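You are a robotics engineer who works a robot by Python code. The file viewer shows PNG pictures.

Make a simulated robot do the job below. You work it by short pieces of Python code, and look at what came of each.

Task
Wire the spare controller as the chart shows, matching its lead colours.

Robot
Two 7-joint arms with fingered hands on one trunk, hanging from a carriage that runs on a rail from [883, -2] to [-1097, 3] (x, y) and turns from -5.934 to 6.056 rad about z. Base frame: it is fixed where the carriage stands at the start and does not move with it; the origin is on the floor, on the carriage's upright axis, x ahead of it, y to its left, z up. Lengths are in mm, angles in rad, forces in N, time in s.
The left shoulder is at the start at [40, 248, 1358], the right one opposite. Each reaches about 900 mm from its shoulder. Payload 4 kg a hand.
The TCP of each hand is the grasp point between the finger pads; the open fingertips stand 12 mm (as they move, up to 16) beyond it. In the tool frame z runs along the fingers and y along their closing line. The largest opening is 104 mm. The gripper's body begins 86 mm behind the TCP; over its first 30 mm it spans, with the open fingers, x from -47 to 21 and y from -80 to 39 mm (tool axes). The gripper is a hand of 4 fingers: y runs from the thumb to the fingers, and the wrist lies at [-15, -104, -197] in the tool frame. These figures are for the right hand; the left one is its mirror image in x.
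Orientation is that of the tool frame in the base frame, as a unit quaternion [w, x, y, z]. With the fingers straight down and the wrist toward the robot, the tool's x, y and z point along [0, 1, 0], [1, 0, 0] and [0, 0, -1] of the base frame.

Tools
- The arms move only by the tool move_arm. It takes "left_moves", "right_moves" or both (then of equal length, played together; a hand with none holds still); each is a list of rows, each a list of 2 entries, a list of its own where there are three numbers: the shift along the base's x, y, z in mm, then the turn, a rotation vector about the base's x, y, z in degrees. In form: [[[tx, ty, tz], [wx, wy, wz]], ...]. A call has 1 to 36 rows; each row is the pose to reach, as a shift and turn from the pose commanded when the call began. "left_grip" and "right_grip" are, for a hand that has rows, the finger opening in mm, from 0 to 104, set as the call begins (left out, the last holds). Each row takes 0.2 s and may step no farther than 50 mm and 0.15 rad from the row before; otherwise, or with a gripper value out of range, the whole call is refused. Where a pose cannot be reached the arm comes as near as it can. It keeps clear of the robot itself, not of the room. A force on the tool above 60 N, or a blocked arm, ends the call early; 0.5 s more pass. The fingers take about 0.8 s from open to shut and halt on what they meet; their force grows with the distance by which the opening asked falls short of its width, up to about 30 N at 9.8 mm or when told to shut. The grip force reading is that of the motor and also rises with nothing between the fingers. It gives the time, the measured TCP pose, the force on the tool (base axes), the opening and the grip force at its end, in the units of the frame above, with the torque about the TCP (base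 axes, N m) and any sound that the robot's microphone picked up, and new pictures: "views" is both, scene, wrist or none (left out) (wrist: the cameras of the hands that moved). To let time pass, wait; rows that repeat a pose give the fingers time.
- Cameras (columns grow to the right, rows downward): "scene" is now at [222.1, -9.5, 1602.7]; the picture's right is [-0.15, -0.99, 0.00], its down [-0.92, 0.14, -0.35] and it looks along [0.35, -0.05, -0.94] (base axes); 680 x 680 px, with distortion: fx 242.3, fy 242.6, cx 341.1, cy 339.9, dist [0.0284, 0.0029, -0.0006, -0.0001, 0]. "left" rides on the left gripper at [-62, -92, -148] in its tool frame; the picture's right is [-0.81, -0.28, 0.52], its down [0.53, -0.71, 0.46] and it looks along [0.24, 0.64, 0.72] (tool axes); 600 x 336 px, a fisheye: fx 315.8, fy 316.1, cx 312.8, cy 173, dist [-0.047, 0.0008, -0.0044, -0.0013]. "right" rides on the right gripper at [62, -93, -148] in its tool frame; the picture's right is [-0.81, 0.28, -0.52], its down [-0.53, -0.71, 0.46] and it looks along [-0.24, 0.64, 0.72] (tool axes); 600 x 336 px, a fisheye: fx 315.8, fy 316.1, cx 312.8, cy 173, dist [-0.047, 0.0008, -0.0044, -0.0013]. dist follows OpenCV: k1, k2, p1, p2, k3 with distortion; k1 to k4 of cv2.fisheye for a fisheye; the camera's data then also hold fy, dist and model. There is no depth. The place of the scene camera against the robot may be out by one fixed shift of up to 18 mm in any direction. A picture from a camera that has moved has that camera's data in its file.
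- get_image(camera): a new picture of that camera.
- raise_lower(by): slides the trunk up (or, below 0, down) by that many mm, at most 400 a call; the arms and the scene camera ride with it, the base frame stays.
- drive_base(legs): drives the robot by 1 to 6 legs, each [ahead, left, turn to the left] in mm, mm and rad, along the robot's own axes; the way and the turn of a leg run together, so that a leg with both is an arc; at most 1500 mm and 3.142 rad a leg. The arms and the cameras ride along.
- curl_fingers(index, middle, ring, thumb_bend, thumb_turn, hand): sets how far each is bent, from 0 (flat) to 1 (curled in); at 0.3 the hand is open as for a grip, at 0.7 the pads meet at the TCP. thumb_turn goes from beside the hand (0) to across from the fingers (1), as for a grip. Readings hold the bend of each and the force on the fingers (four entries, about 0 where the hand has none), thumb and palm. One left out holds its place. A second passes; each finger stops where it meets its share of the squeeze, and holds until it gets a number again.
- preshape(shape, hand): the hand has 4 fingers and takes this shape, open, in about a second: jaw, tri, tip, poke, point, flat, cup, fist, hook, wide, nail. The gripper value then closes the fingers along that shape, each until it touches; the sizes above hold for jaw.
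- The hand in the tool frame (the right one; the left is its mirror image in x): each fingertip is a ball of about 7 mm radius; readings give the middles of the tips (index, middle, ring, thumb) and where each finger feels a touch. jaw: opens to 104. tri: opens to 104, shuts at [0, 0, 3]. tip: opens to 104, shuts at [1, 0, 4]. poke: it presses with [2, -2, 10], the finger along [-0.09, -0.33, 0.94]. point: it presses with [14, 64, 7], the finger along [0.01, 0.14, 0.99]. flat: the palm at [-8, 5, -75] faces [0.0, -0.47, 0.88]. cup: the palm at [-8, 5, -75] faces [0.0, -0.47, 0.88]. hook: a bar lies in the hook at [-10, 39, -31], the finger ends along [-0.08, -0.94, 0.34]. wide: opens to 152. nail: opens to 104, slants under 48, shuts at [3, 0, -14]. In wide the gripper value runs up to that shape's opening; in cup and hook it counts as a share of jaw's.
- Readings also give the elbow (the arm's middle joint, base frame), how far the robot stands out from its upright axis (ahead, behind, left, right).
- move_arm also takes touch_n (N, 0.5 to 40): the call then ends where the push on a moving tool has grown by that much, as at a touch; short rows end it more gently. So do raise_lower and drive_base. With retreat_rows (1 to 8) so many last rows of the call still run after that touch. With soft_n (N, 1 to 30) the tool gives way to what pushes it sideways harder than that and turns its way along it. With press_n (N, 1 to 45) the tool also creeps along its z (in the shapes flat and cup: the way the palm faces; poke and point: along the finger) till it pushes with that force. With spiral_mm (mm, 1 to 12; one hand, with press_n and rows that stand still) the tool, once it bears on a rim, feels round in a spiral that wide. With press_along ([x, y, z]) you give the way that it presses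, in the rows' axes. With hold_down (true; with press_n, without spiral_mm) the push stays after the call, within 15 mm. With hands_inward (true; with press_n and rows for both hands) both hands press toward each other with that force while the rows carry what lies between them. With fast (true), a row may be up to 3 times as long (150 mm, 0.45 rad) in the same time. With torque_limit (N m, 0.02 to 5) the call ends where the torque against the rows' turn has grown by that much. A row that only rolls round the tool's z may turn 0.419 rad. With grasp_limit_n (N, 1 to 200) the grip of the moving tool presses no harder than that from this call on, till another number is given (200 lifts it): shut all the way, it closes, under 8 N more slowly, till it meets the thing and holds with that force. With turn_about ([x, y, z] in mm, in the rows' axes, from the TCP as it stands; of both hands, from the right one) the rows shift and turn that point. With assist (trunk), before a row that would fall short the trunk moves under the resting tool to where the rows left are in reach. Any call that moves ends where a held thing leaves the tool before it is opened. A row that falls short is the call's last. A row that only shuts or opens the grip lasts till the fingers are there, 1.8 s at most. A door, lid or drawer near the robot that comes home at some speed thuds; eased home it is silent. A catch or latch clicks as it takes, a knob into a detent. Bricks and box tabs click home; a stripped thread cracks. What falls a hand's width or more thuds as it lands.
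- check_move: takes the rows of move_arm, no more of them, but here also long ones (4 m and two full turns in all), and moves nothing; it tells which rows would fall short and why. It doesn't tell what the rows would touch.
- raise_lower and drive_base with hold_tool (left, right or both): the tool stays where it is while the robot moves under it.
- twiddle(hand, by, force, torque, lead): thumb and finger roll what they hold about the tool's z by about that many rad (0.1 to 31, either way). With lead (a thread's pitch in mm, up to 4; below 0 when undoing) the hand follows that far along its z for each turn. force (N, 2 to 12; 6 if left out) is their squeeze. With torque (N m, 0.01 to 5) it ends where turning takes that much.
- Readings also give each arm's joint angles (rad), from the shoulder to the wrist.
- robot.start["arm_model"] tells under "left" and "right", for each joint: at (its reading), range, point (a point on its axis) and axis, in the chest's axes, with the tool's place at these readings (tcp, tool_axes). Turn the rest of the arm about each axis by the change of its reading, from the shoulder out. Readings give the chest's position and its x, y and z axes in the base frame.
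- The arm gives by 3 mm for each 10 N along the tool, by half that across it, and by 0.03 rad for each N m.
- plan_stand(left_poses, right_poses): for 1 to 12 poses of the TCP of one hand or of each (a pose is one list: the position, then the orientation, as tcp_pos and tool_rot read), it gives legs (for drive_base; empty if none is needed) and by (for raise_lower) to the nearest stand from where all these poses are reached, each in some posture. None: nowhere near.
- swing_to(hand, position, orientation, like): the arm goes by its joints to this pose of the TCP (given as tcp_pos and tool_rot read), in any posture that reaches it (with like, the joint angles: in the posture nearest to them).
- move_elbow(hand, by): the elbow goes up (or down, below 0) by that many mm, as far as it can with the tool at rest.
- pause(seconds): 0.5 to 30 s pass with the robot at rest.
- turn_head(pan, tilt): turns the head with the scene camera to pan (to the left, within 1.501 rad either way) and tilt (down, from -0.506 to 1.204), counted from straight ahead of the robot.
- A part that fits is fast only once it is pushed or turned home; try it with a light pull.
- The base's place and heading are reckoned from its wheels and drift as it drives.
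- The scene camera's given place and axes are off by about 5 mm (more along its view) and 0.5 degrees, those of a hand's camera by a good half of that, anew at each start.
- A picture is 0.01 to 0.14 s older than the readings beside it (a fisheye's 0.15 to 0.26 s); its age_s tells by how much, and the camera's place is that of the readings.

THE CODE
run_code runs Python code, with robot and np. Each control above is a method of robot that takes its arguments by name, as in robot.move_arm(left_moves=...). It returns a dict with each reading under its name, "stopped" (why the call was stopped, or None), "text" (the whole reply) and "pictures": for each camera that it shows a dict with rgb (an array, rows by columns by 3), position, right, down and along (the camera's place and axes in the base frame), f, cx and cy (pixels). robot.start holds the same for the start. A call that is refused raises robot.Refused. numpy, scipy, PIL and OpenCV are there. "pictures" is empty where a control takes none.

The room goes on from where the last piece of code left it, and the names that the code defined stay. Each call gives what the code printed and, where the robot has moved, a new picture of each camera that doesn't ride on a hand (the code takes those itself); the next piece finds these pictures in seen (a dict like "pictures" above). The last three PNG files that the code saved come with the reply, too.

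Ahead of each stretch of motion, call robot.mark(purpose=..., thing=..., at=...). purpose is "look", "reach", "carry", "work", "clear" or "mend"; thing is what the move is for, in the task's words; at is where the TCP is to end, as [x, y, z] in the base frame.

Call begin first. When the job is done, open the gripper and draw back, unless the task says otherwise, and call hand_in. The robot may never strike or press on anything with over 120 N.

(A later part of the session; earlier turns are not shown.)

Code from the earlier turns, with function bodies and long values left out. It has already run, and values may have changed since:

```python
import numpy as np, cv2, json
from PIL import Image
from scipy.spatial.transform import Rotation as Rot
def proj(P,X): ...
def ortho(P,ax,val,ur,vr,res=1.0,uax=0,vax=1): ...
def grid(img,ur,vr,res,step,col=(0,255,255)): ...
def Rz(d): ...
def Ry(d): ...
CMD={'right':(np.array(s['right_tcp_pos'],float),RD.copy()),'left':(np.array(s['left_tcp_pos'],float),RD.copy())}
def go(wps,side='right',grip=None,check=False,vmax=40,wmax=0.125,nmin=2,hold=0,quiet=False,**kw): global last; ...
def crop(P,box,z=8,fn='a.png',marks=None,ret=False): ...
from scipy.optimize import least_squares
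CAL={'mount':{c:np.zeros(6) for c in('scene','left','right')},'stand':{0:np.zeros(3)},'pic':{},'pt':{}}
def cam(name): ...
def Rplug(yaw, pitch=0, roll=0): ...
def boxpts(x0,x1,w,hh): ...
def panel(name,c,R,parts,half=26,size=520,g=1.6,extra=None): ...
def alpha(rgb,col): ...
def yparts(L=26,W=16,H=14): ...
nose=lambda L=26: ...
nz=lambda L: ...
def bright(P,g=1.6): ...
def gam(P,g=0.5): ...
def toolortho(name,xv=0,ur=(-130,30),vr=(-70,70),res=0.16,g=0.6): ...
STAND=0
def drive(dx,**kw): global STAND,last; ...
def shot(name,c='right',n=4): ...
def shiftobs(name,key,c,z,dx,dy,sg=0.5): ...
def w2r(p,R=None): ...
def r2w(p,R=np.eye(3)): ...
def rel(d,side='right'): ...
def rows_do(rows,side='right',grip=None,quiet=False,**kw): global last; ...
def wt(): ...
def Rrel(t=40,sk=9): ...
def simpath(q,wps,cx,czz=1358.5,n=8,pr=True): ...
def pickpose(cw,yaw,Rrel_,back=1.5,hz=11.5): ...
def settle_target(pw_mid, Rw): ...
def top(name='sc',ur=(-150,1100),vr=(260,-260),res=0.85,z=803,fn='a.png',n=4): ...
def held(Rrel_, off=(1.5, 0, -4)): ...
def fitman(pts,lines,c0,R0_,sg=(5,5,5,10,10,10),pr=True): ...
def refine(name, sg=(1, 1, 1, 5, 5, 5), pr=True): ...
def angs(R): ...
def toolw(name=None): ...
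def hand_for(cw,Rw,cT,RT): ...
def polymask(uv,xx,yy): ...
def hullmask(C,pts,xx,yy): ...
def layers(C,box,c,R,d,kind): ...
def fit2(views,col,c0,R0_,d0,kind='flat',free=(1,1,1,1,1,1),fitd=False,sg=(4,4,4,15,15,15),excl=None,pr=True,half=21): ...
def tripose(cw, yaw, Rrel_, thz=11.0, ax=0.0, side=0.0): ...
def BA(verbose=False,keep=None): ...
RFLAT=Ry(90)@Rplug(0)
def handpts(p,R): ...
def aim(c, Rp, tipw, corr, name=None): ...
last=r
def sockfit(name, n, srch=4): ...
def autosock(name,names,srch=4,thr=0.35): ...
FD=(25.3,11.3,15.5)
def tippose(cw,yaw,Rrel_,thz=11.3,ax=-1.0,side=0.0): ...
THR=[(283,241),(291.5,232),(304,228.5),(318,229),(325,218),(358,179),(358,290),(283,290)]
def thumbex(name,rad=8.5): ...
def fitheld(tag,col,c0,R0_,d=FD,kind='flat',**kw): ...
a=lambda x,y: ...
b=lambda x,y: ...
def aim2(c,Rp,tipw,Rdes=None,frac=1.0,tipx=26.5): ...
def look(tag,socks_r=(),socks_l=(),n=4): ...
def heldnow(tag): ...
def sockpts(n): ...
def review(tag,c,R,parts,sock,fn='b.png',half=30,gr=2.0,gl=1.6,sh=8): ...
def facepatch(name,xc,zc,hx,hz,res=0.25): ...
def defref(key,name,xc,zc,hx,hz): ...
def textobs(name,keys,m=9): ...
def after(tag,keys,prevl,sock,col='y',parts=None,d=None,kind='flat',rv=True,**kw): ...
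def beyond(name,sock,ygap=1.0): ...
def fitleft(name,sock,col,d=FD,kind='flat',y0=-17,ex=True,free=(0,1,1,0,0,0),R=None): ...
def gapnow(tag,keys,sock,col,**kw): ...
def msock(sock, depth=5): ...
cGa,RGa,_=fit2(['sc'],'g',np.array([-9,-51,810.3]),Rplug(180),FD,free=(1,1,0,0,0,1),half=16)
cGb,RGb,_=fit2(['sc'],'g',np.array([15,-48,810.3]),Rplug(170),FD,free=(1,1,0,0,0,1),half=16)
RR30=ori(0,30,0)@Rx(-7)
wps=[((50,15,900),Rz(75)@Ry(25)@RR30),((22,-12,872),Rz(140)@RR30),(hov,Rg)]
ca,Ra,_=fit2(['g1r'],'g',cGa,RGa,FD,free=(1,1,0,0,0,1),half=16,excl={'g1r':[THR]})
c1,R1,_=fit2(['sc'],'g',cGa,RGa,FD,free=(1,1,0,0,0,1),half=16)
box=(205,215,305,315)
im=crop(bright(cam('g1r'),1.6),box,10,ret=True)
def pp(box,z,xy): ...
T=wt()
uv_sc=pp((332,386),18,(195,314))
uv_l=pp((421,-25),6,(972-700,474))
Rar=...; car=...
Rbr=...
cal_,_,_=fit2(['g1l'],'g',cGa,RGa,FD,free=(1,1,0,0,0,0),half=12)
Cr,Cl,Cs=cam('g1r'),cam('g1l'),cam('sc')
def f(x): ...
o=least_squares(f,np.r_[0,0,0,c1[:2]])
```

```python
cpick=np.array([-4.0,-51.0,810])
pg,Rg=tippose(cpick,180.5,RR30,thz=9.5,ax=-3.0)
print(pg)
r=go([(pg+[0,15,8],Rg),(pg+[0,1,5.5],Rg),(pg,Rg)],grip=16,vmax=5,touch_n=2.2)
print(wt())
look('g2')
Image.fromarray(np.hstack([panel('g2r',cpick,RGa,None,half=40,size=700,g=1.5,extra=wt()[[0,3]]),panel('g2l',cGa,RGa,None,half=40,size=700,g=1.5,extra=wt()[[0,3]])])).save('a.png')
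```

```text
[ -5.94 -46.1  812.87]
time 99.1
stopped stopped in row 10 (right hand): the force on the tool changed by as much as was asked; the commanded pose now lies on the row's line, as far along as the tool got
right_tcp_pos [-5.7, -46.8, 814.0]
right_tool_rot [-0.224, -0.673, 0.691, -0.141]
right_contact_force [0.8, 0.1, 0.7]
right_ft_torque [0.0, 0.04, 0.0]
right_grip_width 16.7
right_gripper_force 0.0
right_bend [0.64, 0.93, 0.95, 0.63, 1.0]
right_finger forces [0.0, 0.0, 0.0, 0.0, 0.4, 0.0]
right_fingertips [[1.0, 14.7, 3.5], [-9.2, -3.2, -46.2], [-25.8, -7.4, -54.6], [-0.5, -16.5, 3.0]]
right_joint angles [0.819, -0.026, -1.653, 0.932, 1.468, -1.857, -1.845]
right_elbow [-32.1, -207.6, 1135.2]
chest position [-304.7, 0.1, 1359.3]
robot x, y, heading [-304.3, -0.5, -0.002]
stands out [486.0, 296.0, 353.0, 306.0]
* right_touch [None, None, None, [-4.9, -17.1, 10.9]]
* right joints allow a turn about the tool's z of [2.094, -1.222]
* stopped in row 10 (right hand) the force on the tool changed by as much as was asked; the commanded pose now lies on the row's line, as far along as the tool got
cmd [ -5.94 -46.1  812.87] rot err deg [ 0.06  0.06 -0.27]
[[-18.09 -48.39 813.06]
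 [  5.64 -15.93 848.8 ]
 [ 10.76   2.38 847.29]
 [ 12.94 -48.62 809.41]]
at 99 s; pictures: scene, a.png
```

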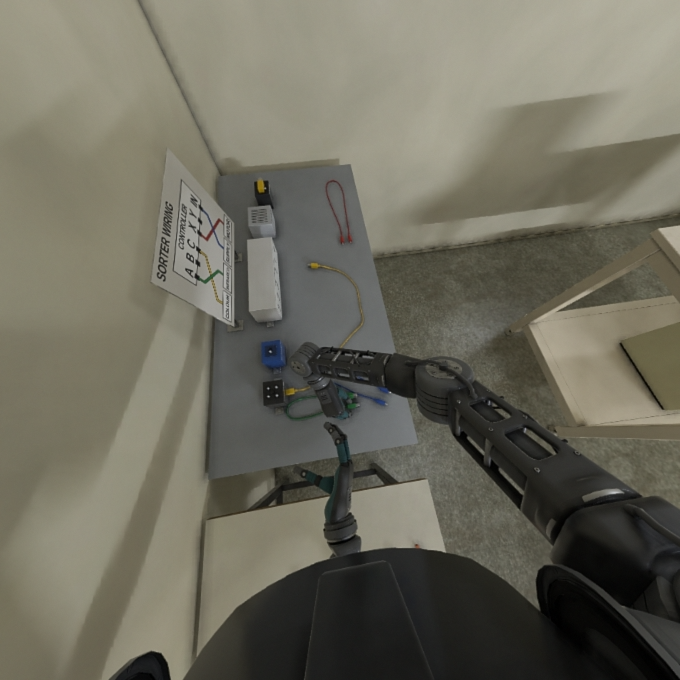

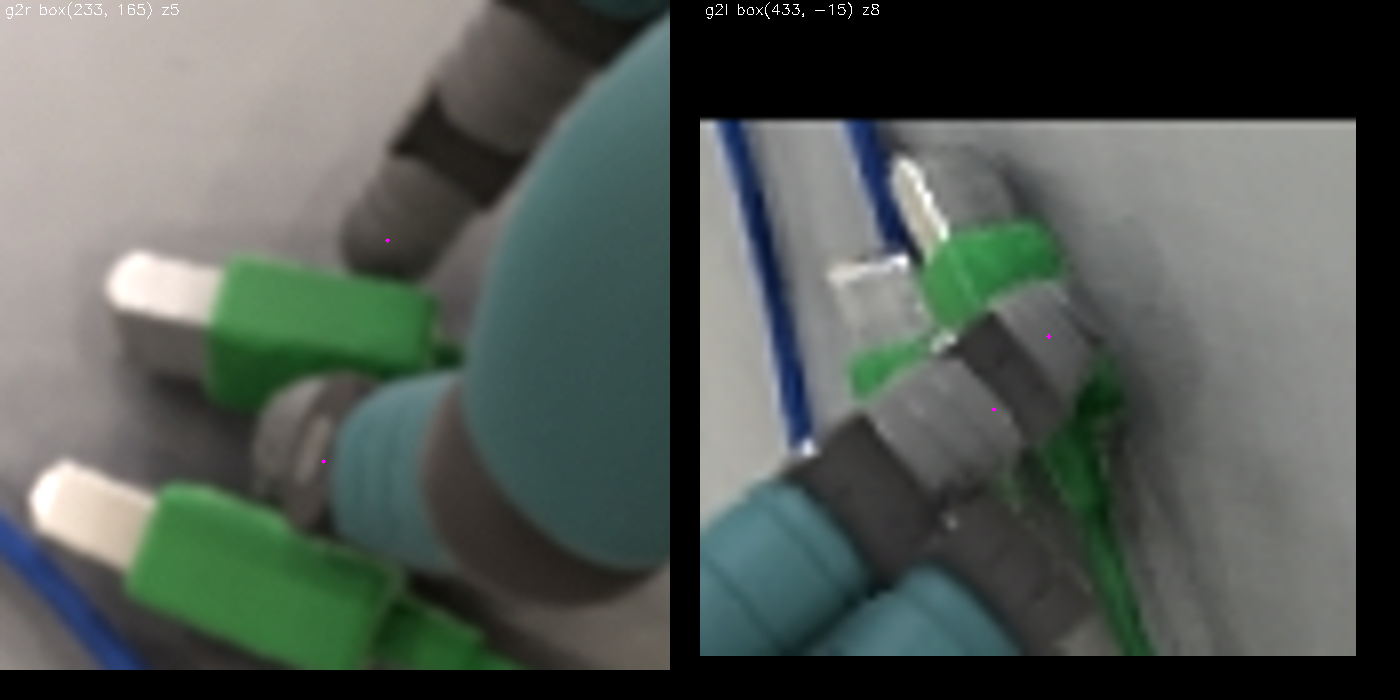

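```python
r=rows_do([[(0.5,0,0.5),(0,0,0)]]*4,grip=2.9,quiet=True)
print(last['right_grip_width'],last['right_finger forces'],last['right_fingertips'],last.get('right_touch'),last['right_contact_force'])
if min(last['right_finger forces'][0],last['right_finger forces'][4])>6:
    robot.mark(purpose='carry',thing='green lead, first plug to port A',at=[358,122,838])
    p0,R0c=CMD['right']
    r=go([(p0+[-1,3,12],R0c),(p0+[-2,6,35],Rz(-6)@R0c)],vmax=15,hold=1)
look('g3')
p,R=toolw('g3r')
Image.fromarray(np.hstack([panel('g3r',p,RGa,None,half=55,size=700,g=1.5,extra=wt()[[0,3]]),panel('g3l',p,RGa,None,half=55,size=700,g=1.5,extra=wt()[[0,3]])])).save('a.png')
```

```text
8.0 [15.5, 0.0, 0.0, 0.1, 15.6, 0.1] [[2.4, 9.9, 3.6], [-9.0, -2.8, -57.8], [-24.6, -6.1, -65.1], [0.1, -11.7, 1.9]] [[0.9, 5.7, 2.7], None, None, [-0.3, -7.5, 2.7]] [0.0, 0.1, -0.1]
time 102.5
stopped None
right_tcp_pos [-8.4, -40.4, 851.1]
right_tool_rot [-0.233, -0.637, 0.722, -0.133]
right_contact_force [0.3, 0.6, -0.3]
right_ft_torque [0.03, 0.0, 0.05]
right_grip_width 8.6
right_gripper_force 16.6
right_bend [0.67, 1.0, 1.0, 0.66, 1.0]
right_finger forces [15.2, 0.1, 0.1, 0.2, 15.3, 0.0]
right_fingertips [[3.5, 9.6, 4.1], [-9.4, -2.6, -58.7], [-25.5, -4.6, -66.5], [-1.0, -10.6, 2.6]]
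right_joint angles [0.852, 0.044, -1.604, 1.072, 1.546, -1.873, -1.693]
right_elbow [-21.8, -229.1, 1144.9]
chest position [-305.0, 0.1, 1359.5]
robot x, y, heading [-304.3, -0.5, -0.002]
stands out [493.0, 296.0, 353.0, 310.0]
* right_touch [[1.9, 6.4, 3.6], None, None, [1.4, -7.2, 2.3]]
* right joints allow a turn about the tool's z of [2.269, -1.396]
cmd [ -7.2 -40.8 849.5] rot err deg [-0.49 -0.02  0.4 ]
at 103 s; pictures: scene, a.png
```

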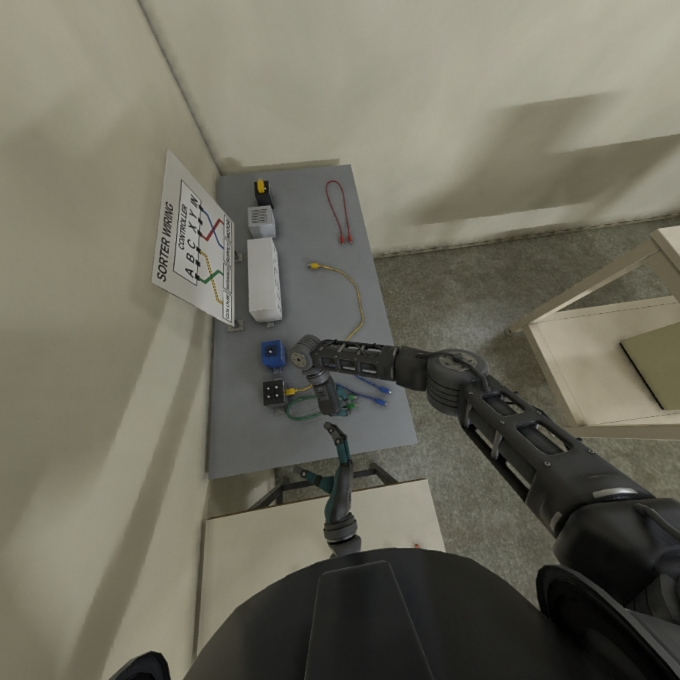

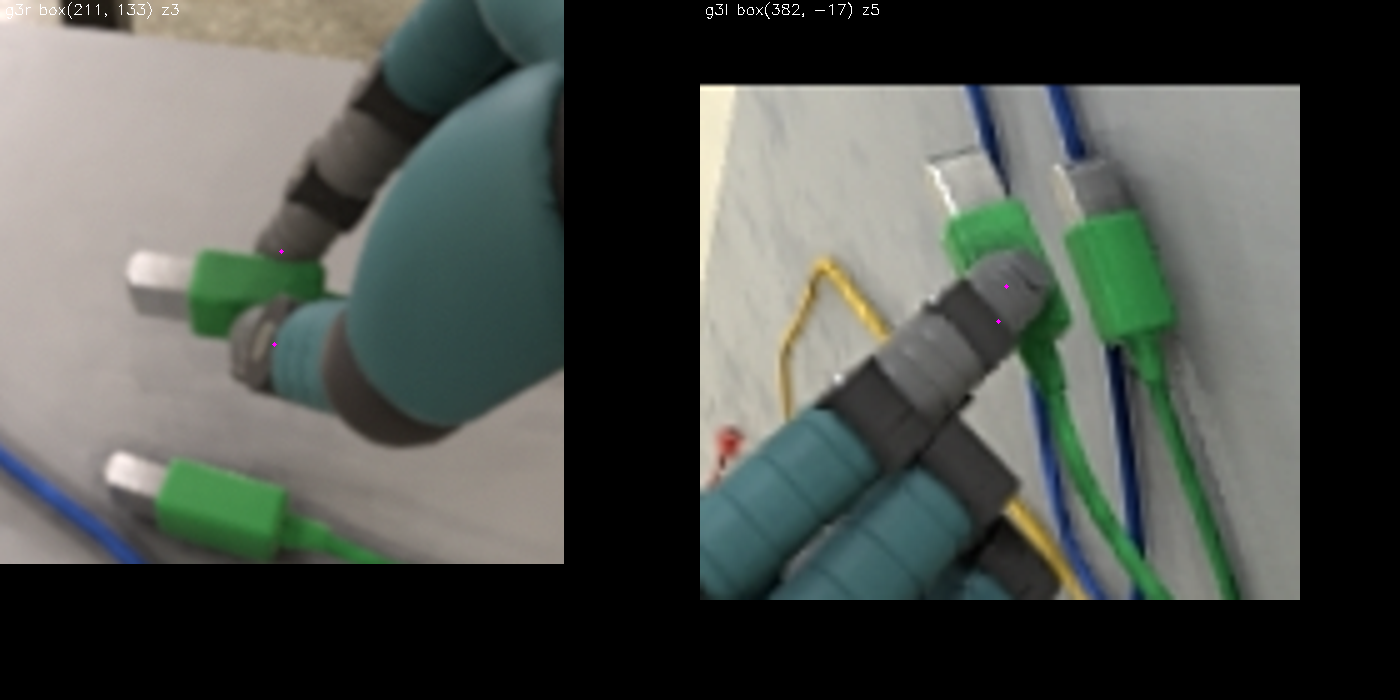

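```python
p,R=toolw('g3r')
c0=p+R@np.array([3,-0.5,6.]); R0_=Rplug(178)
c,Rp,_=fit2(['g3r'],'g',c0,R0_,FD,excl={'g3r':[THR]},sg=(3,3,3,10,10,10),half=17)
cT=R.T@(c-p); RT=R.T@Rp; print('cT',cT,'RT',RT, 'rel to nominal',np.degrees(Rot.from_matrix((RR30.T@Rplug(0)).T@RT).as_rotvec()))
Image.fromarray(np.hstack([panel('g3r',c,Rp,yparts(25.3,11.3,15.5)+[boxpts(12.6,26,8,12)],half=30,size=700,g=1.5,extra=wt()[[0,3]]),panel('g3l',c+[-4.5,-.5,.8],Rp,yparts(25.3,11.3,15.5)+[boxpts(12.6,26,8,12)],half=30,size=700,g=1.5,extra=wt()[[0,3]]+[-4.5,-.5,.8])])).save('a.png')
```

```text
c [ -9.56 -47.5  841.44] moved [-0.24  0.01 -4.29  2.75  5.45 -0.75] dims (25.3, 11.3, 15.5) cost 2.0
cT [ 0.85 -0.71  9.71] RT [[ 0.84 -0.09  0.54]
 [-0.11 -0.99  0.  ]
 [ 0.53 -0.06 -0.84]] rel to nominal [-5.63  2.74  2.67]
at 103 s; pictures: a.png
```

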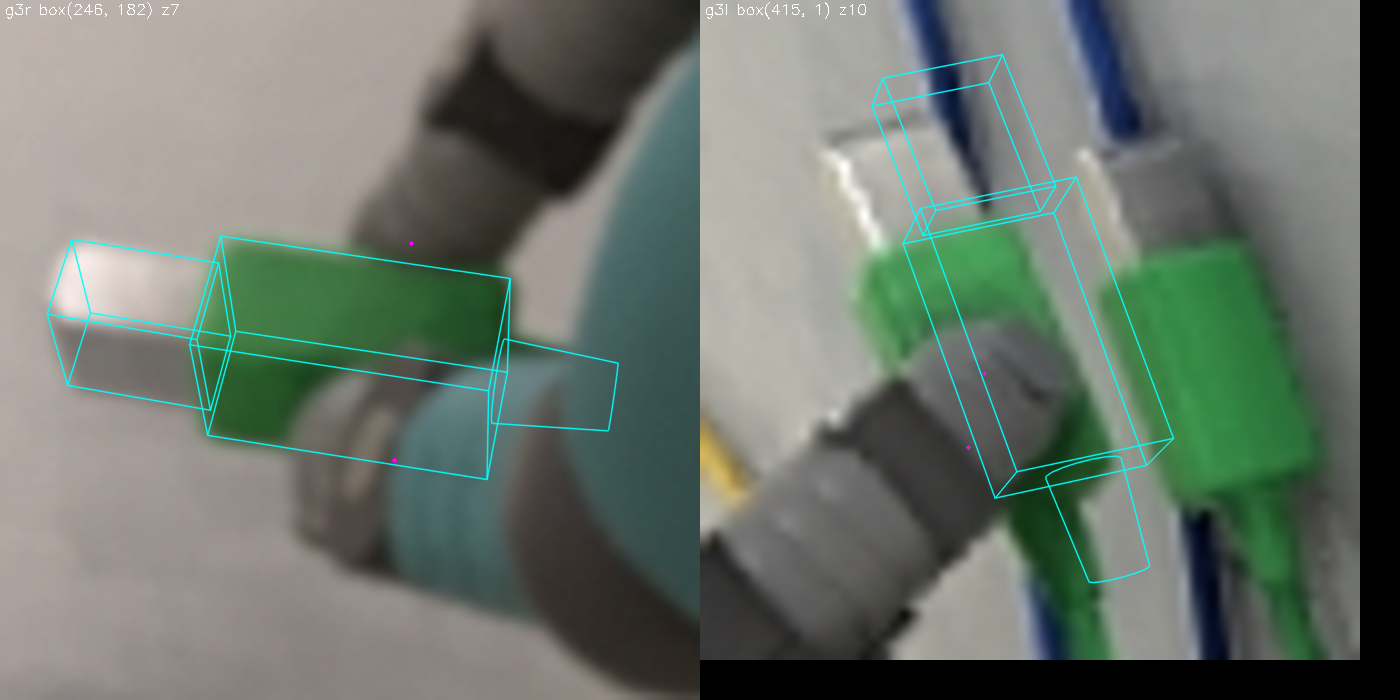

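```python
cT=np.array([2.6,-3.4,5.2])
wps=[((32,-35,890),Rz(152)@RR30),((62,-5,955),Rz(100)@RR30),((55,25,960),Rz(55)@Ry(30)@RR30)]
c=go(wps,check=True)
if 'every row' in c['text']:
    r=go(wps,vmax=30,wmax=0.11)
    look('g4'); top('sc',ur=(-150,600),res=0.6)
    Image.fromarray(np.hstack([cam('g4r')['rgb'],cam('g4l')['rgb']]).astype(np.uint8)).save('b.png')
```

```text
18 rows: every row is in reach
right fingertips at the last pose, as now bent (base frame): [[56.0, 35.0, 955.0], [93.0, 17.0, 1005.0], [105.0, 4.0, 1004.0], [47.0, 18.0, 964.0]]
time 107.2
stopped None
right_tcp_pos [54.2, 25.4, 960.9]
right_tool_rot [-0.293, 0.36, 0.879, -0.109]
right_contact_force [0.0, 0.1, -0.5]
right_ft_torque [-0.01, -0.02, -0.02]
right_grip_width 8.6
right_gripper_force 16.8
right_bend [0.67, 1.0, 1.0, 0.66, 1.0]
right_finger forces [15.2, 0.0, 0.1, 0.0, 15.2, 0.0]
right_fingertips [[3.5, 9.6, 4.1], [-9.4, -2.6, -58.7], [-25.5, -4.6, -66.5], [2.2, -12.4, 3.0]]
right_joint angles [0.869, 0.51, -1.325, 1.778, 1.272, -1.197, 0.487]
right_elbow [-33.8, -381.6, 1172.2]
chest position [-305.9, 0.3, 1359.3]
robot x, y, heading [-304.3, -0.5, -0.002]
stands out [481.0, 296.0, 353.0, 451.0]
* right_touch [[3.0, 5.8, 4.7], None, None, [2.4, -7.1, 2.8]]
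* right joints allow a turn about the tool's z of [2.967, -2.269]
cmd [ 55.  25. 960.] rot err deg [0.24 0.07 0.3 ]
at 107 s; pictures: scene, a.png, b.png
```

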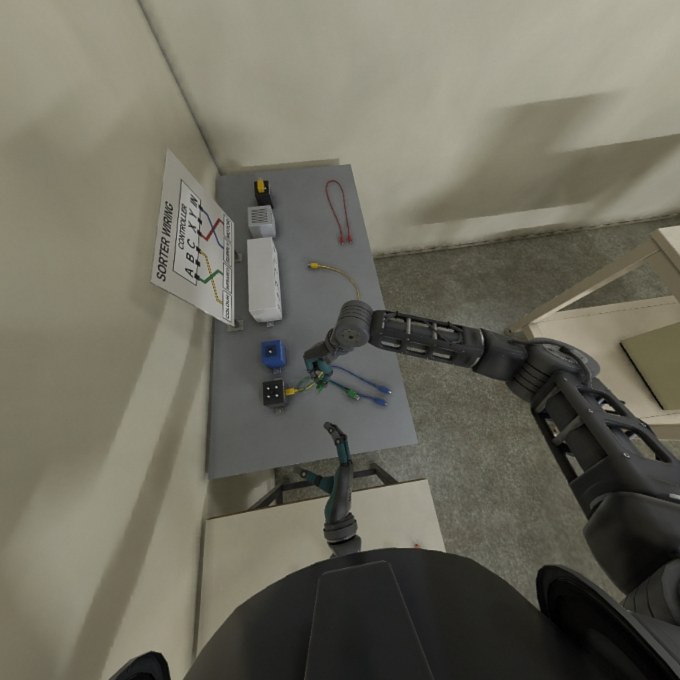

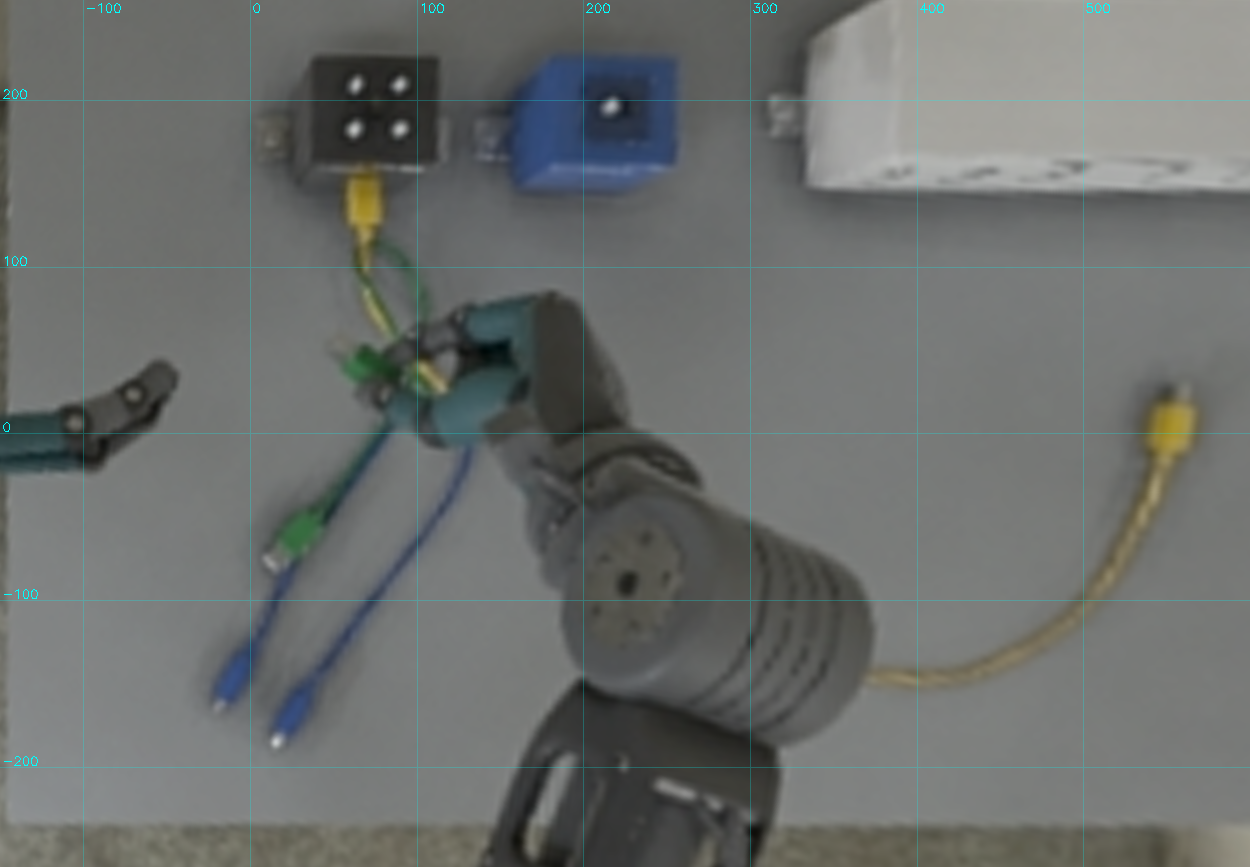

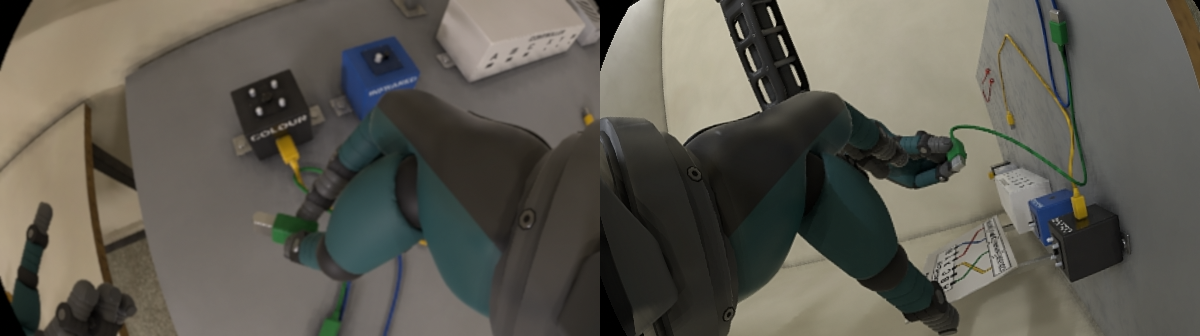

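```python
a=crop(bright(cam('g4l'),1.4),(320,0,540,240),4,ret=True); b=crop(bright(cam('g4r'),1.5),(220,96,400,336),4,ret=True)
Image.fromarray(np.hstack([a,b])).save('a.png')
```

```text
at 107 s; pictures: a.png
```

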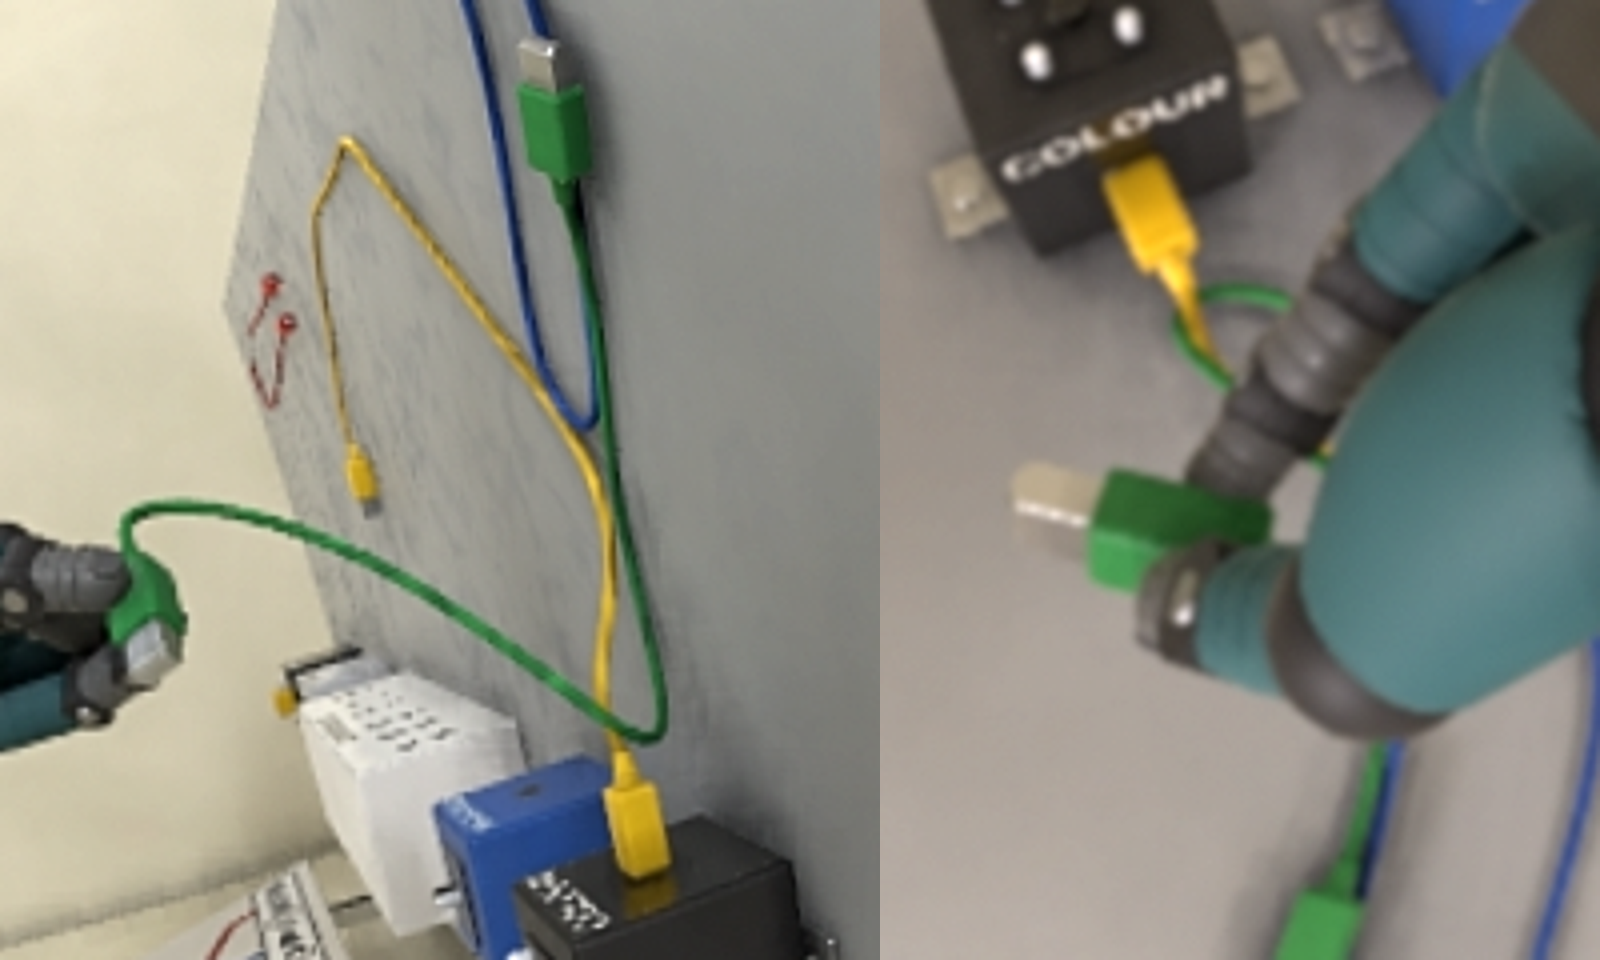

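```python
autosock('g4r',('A','B','C'),4); autosock('g4l',('INF',),2); textobs('g4r',['COLt1','COLt2','INFt1','INFt2']); refine('g4r'); refine('g4l')
c0,R0_=heldnow('g4')
c,Rp=fitheld('g4','g',c0,R0_,sg=(3,3,3,12,12,12),half=17)
p,R=toolw('g4r'); print(p,r2w(last['right_tcp_pos'])[0])
cT_=R.T@(c-p); RT_=R.T@Rp; print('cT',cT_,'RT',RT_, 'rel to nominal',np.degrees(Rot.from_matrix((RR30.T@Rplug(0)).T@RT_).as_rotvec()))
FP=yparts(25.3,11.3,15.5)+[boxpts(12.6,26,8,12)]
review('g4',c,Rp,FP,None,fn='a.png',sh=0)
```

```text
g4r: A [2.4 0.6] q0.05 ; B [2.3 0.7] q0.04 ; C [2.1 0.7] q0.04 ; 
g4l: INF [-0.9 -0.2] q0.08 ; 
g4r COLt1 [ 2.75  0.   -1.5 ] ncc 0.83 ; g4r COLt2 [ 3.25  0.   -1.75] ncc 0.88 ; g4r INFt1 [ 4.25  0.   -1.75] ncc 0.87 ; g4r INFt2 [ 4.5   0.   -2.25] ncc 0.86 ; 
g4r pic err [-2.96  0.1   0.14  2.68  1.42  2.88] res px [ 0.1 -0.1  0.  -0.1  0.1 -0.1  0.1 -0.2 -0.2 -0.1 -0.1  0.6 -0.   0.2]
g4l pic err [-0.06  0.09 -0.16 -0.24  2.09  1.31] res px [0. 0.]
c [ 44.73  26.46 957.66] moved [-0.6   0.59 -0.12  0.12  1.51 -7.1 ] dims (25.3, 11.3, 15.5) cost 6.3
[ 51.83  26.4  959.44] [ 56.97  25.45 960.9 ]
cT [ 3.3  -3.27  5.66] RT [[ 0.88  0.    0.47]
 [-0.01 -1.    0.02]
 [ 0.47 -0.02 -0.88]] rel to nominal [-4.88 -1.68 -3.05]
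at 107 s; pictures: a.png
```

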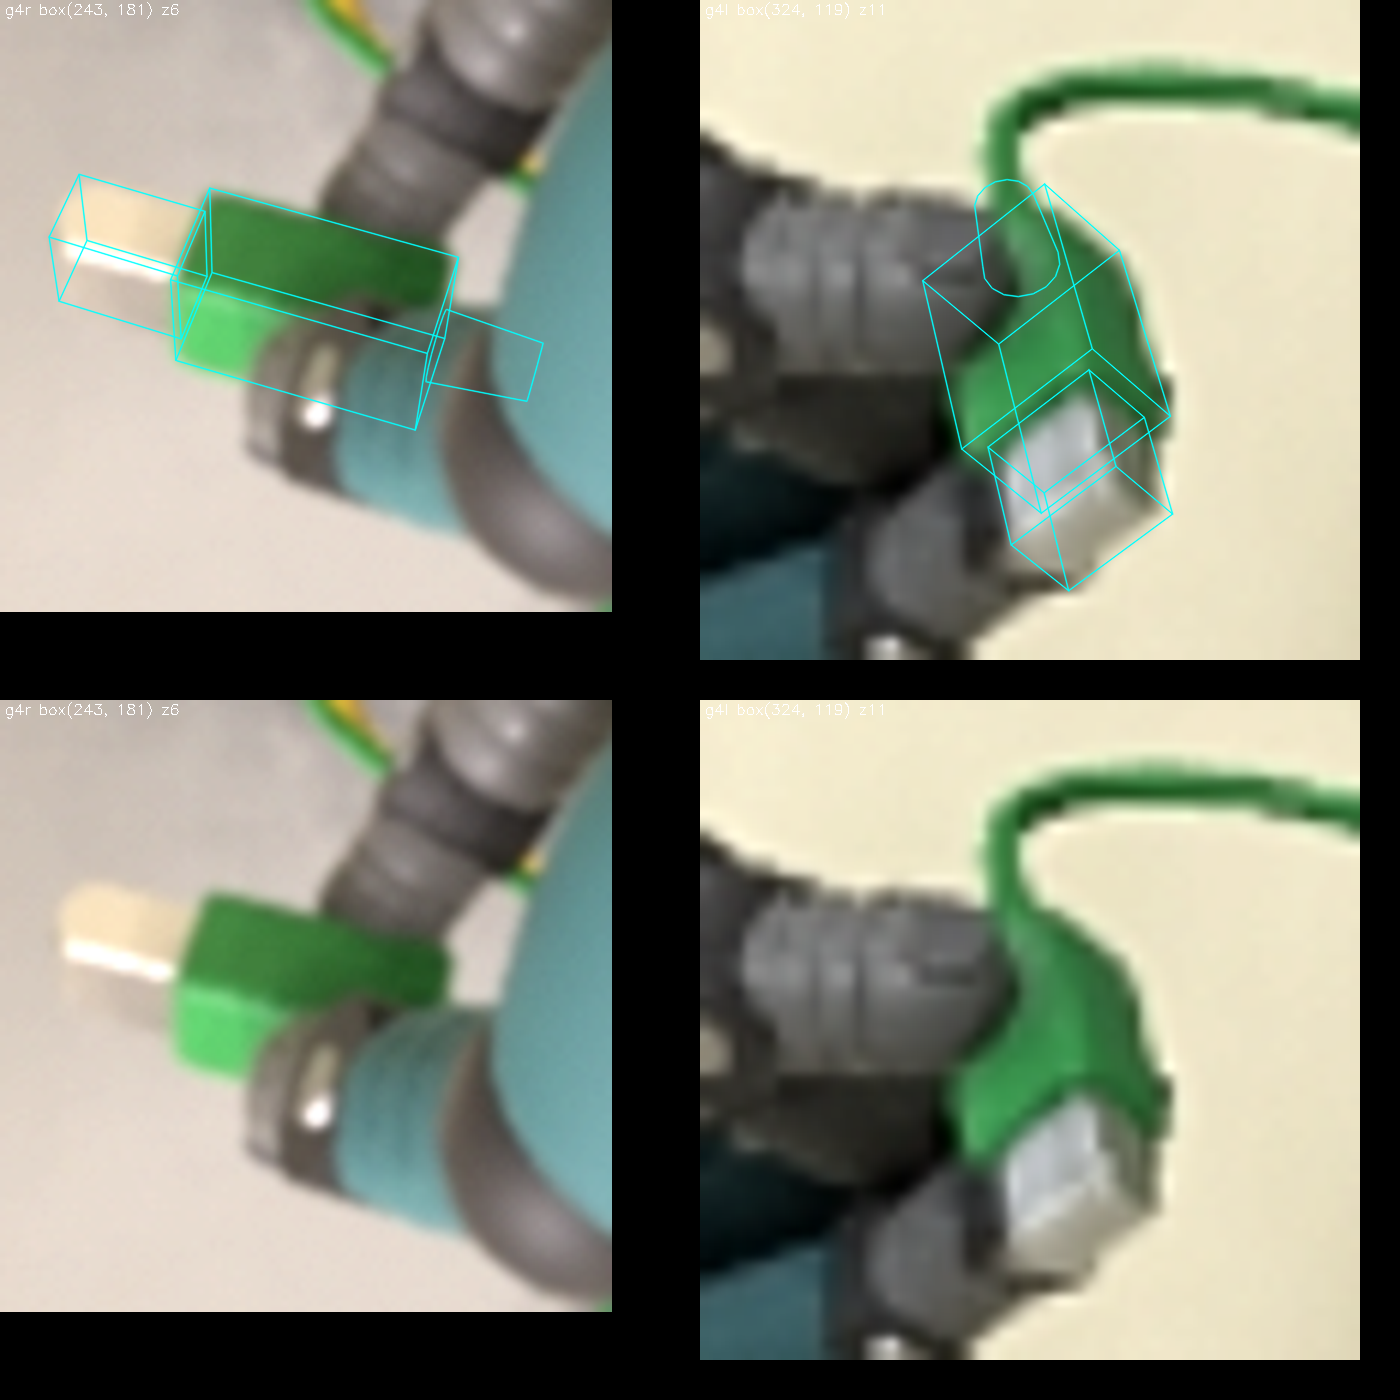

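```python
cT,RT=cT_,RT_
wps=[((62,-25,1030),Rz(22)@Ry(52)@RR30)]
c=go(wps,check=True)
if 'every row' in c['text']:
    r=go(wps,vmax=22,wmax=0.11,quiet=True)
    print(last['right_finger forces'],last['right_contact_force'])
    look('g5'); top('sc',ur=(-150,600),res=0.6)
    Image.fromarray(np.hstack([crop(bright(cam('g5l'),1.4),(300,0,540,240),3,ret=True),crop(bright(cam('g5r'),1.5),(160,96,400,336),3,ret=True)])).save('b.png')
```

```text
7 rows: every row is in reach
right fingertips at the last pose, as now bent (base frame): [[65.0, -19.0, 1022.0], [104.0, -47.0, 1066.0], [107.0, -65.0, 1067.0], [51.0, -24.0, 1038.0]]
[15.4, 0.1, 0.0, 0.0, 15.3, 0.0] [-0.7, 0.2, 0.0]
at 110 s; pictures: scene, a.png, b.png
```

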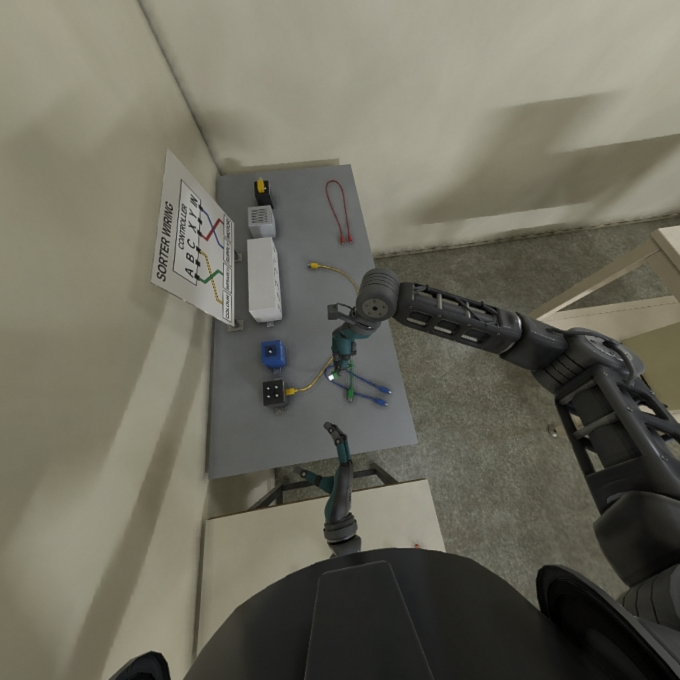

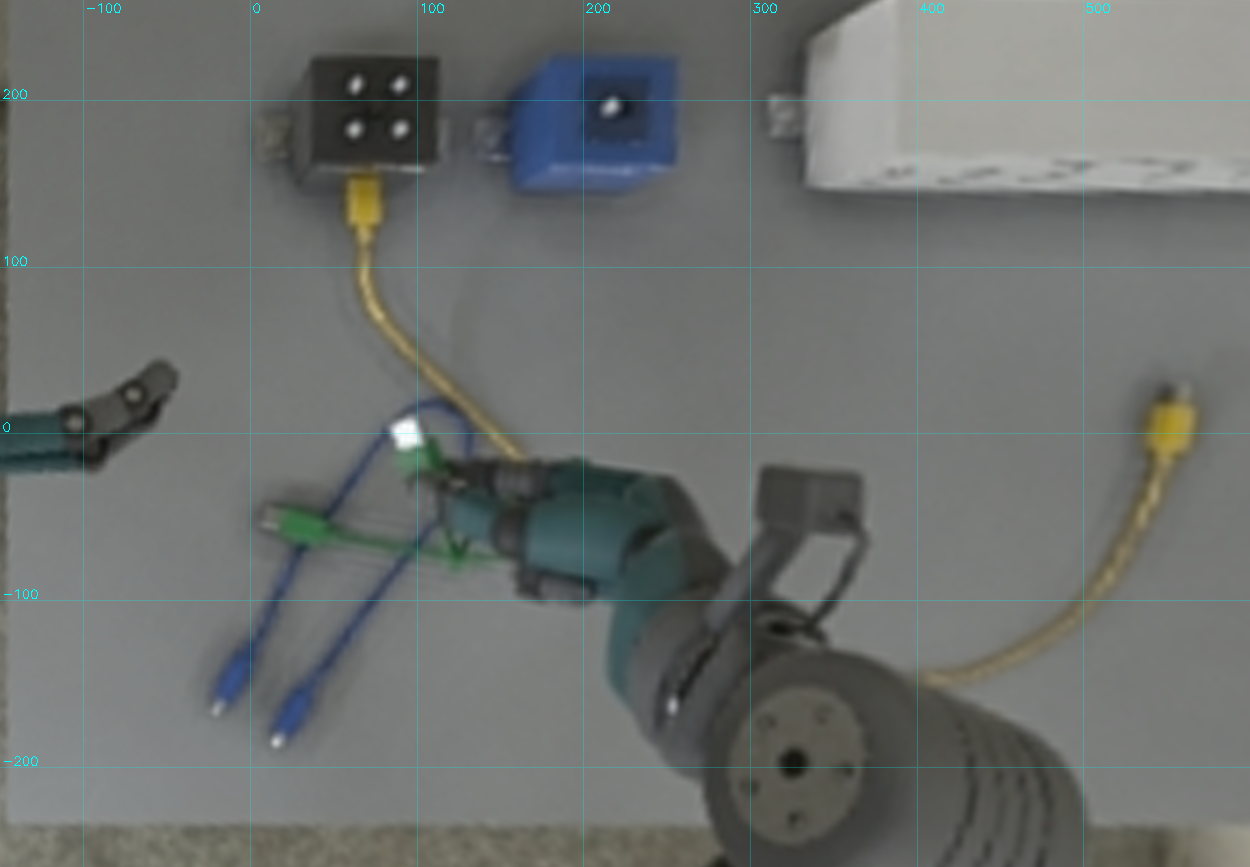

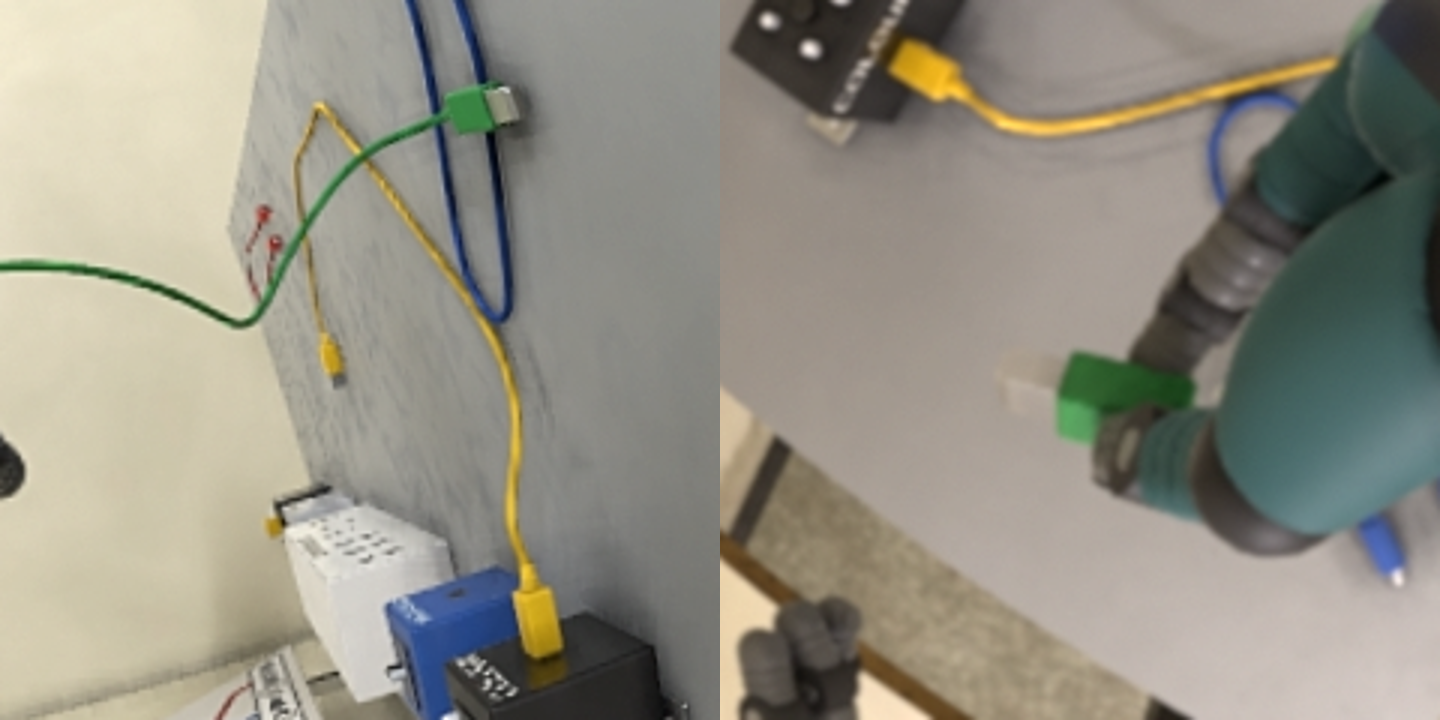

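```python
CAL['stand'][STAND][0]-=2.0
drive(365)
look('g6'); top('sc',ur=(-150,800),res=0.7)
autosock('g6l',('A','B','C','X','Y','IN'),3); autosock('g6r',('A','B','C','X','Y','IN'),5)
Image.fromarray(np.hstack([cam('g6r')['rgb'],cam('g6l')['rgb']]).astype(np.uint8)).save('b.png')
```

```text
time 113.2
stopped None
right_tcp_pos [431.1, -25.1, 1029.8]
right_tool_rot [-0.395, 0.604, 0.668, -0.183]
right_contact_force [0.2, 0.6, -0.4]
right_ft_torque [-0.02, 0.02, -0.04]
right_grip_width 8.6
right_gripper_force 17.1
right_bend [0.67, 1.0, 1.0, 0.66, 1.0]
right_finger forces [15.4, 0.0, 0.0, 0.0, 15.3, 0.0]
right_fingertips [[3.5, 9.6, 4.1], [-9.4, -2.6, -58.7], [-25.5, -4.6, -66.5], [2.2, -12.4, 3.0]]
right_joint angles [0.935, 0.618, -1.215, 1.878, 1.393, -1.473, 1.147]
right_elbow [336.6, -413.5, 1202.1]
chest position [66.0, 0.2, 1359.8]
robot x, y, heading [68.7, -0.1, 0.001]
stands out [502.0, 296.0, 353.0, 486.0]
* right_touch [[3.1, 5.9, 3.8], None, None, [2.2, -8.0, 3.4]]
g6l: A [-0.8 -1. ] q0.02 ; B [-0.6 -1. ] q0.02 ; C [-0.6 -1. ] q0.03 ; X [-0.8 -0.9] q0.05 ; Y [-0.4 -1.1] q0.03 ; IN [-1.4 -0.7] q0.14 ; 
g6r: A [0.1 0.3] q0.03 ; B [0.1 0.4] q0.04 ; C [0.1 0.5] q0.03 ; X [0.3 0.3] q0.04 ; Y [0.5 0.4] q0.04 ; IN [0.7 0.3] q0.03 ;
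at 113 s; pictures: scene, a.png, b.png
```

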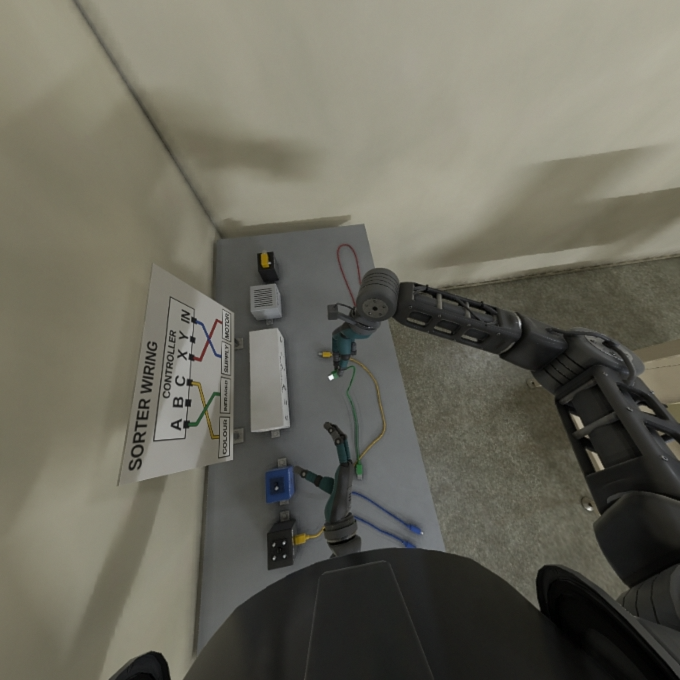

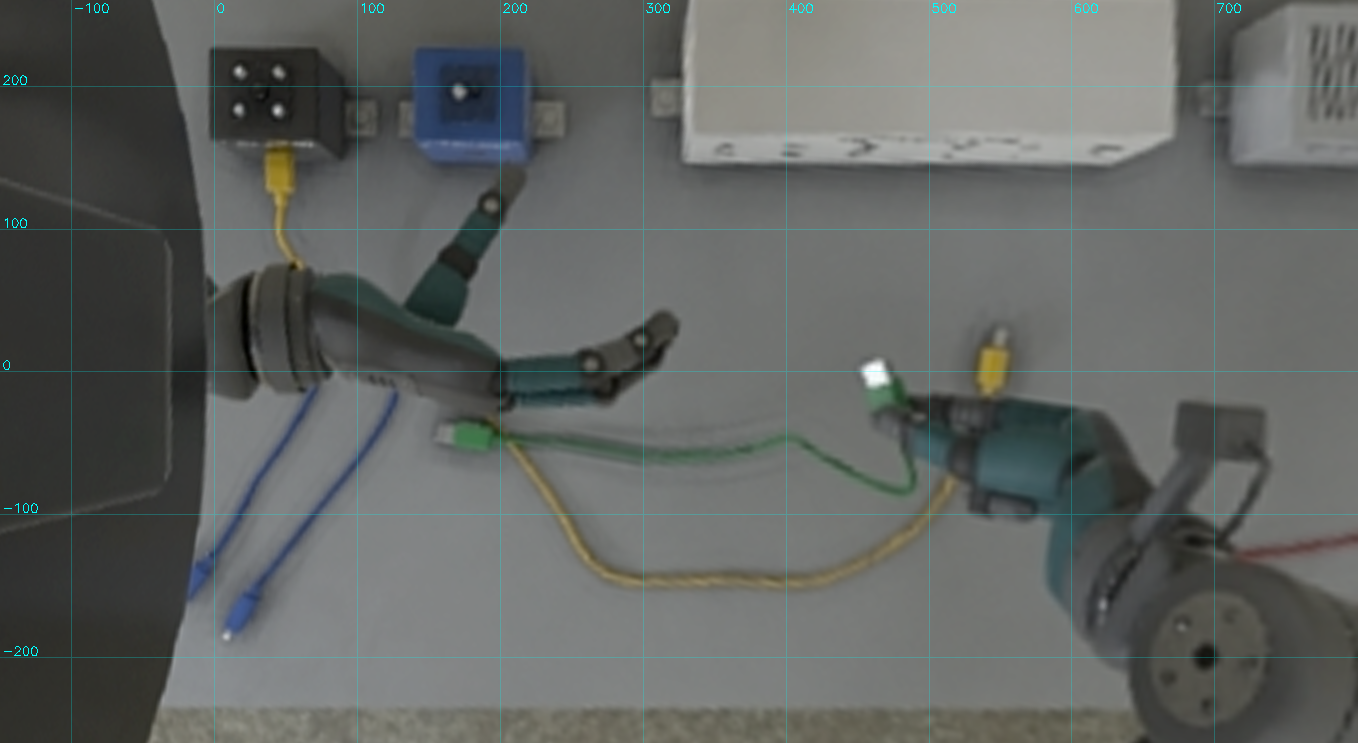

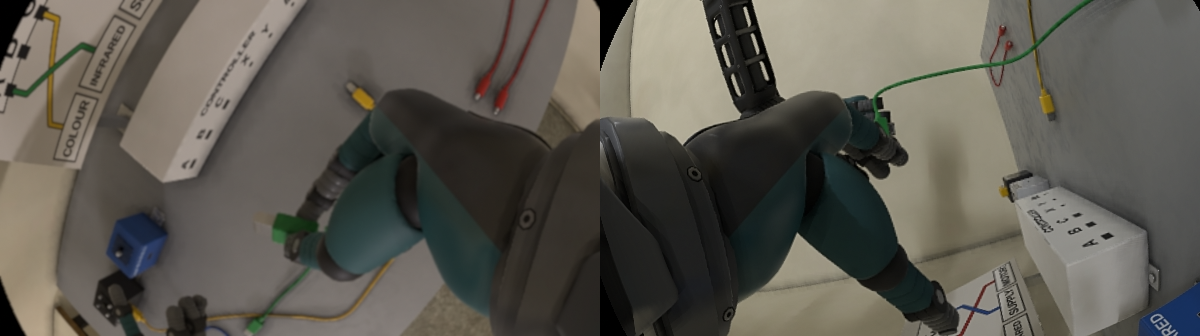

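```python
BA()
for n in('g6l','g6r'):
    im=ortho(gam(cam(n),0.8),1,143.6,(320,650),(900,800),0.25,0,2); 
    Image.fromarray(grid(im,(320,650),(900,800),0.25,20)).save('a.png' if n=='g6l' else 'b.png')
```

```text
cost 62.9 mount {'scene': array([-0.96,  0.08, -3.42,  1.25, -0.45, -2.02]), 'left': array([ 0.89,  1.12, -3.98,  0.46, -2.82,  1.46]), 'right': array([ 1.93,  2.49,  1.97, -0.44,  0.53,  2.71])} stand [0.97 1.06 0.4 ]
{'A': array([357.83, 143.66, 838.19]), 'B': array([402.75, 143.59, 838.19]), 'C': array([447.71, 143.53, 838.2 ]), 'X': array([507.65, 143.54, 838.21]), 'Y': array([552.6 , 143.62, 838.08]), 'IN': array([604.55, 143.62, 838.3 ]), 'INF': array([192.48, 143.77, 837.93]), 'SUP': array([762.55, 143.64, 838.33]), 'COL': array([ 62.48, 143.63, 837.94])}
at 113 s; pictures: a.png, b.png
```

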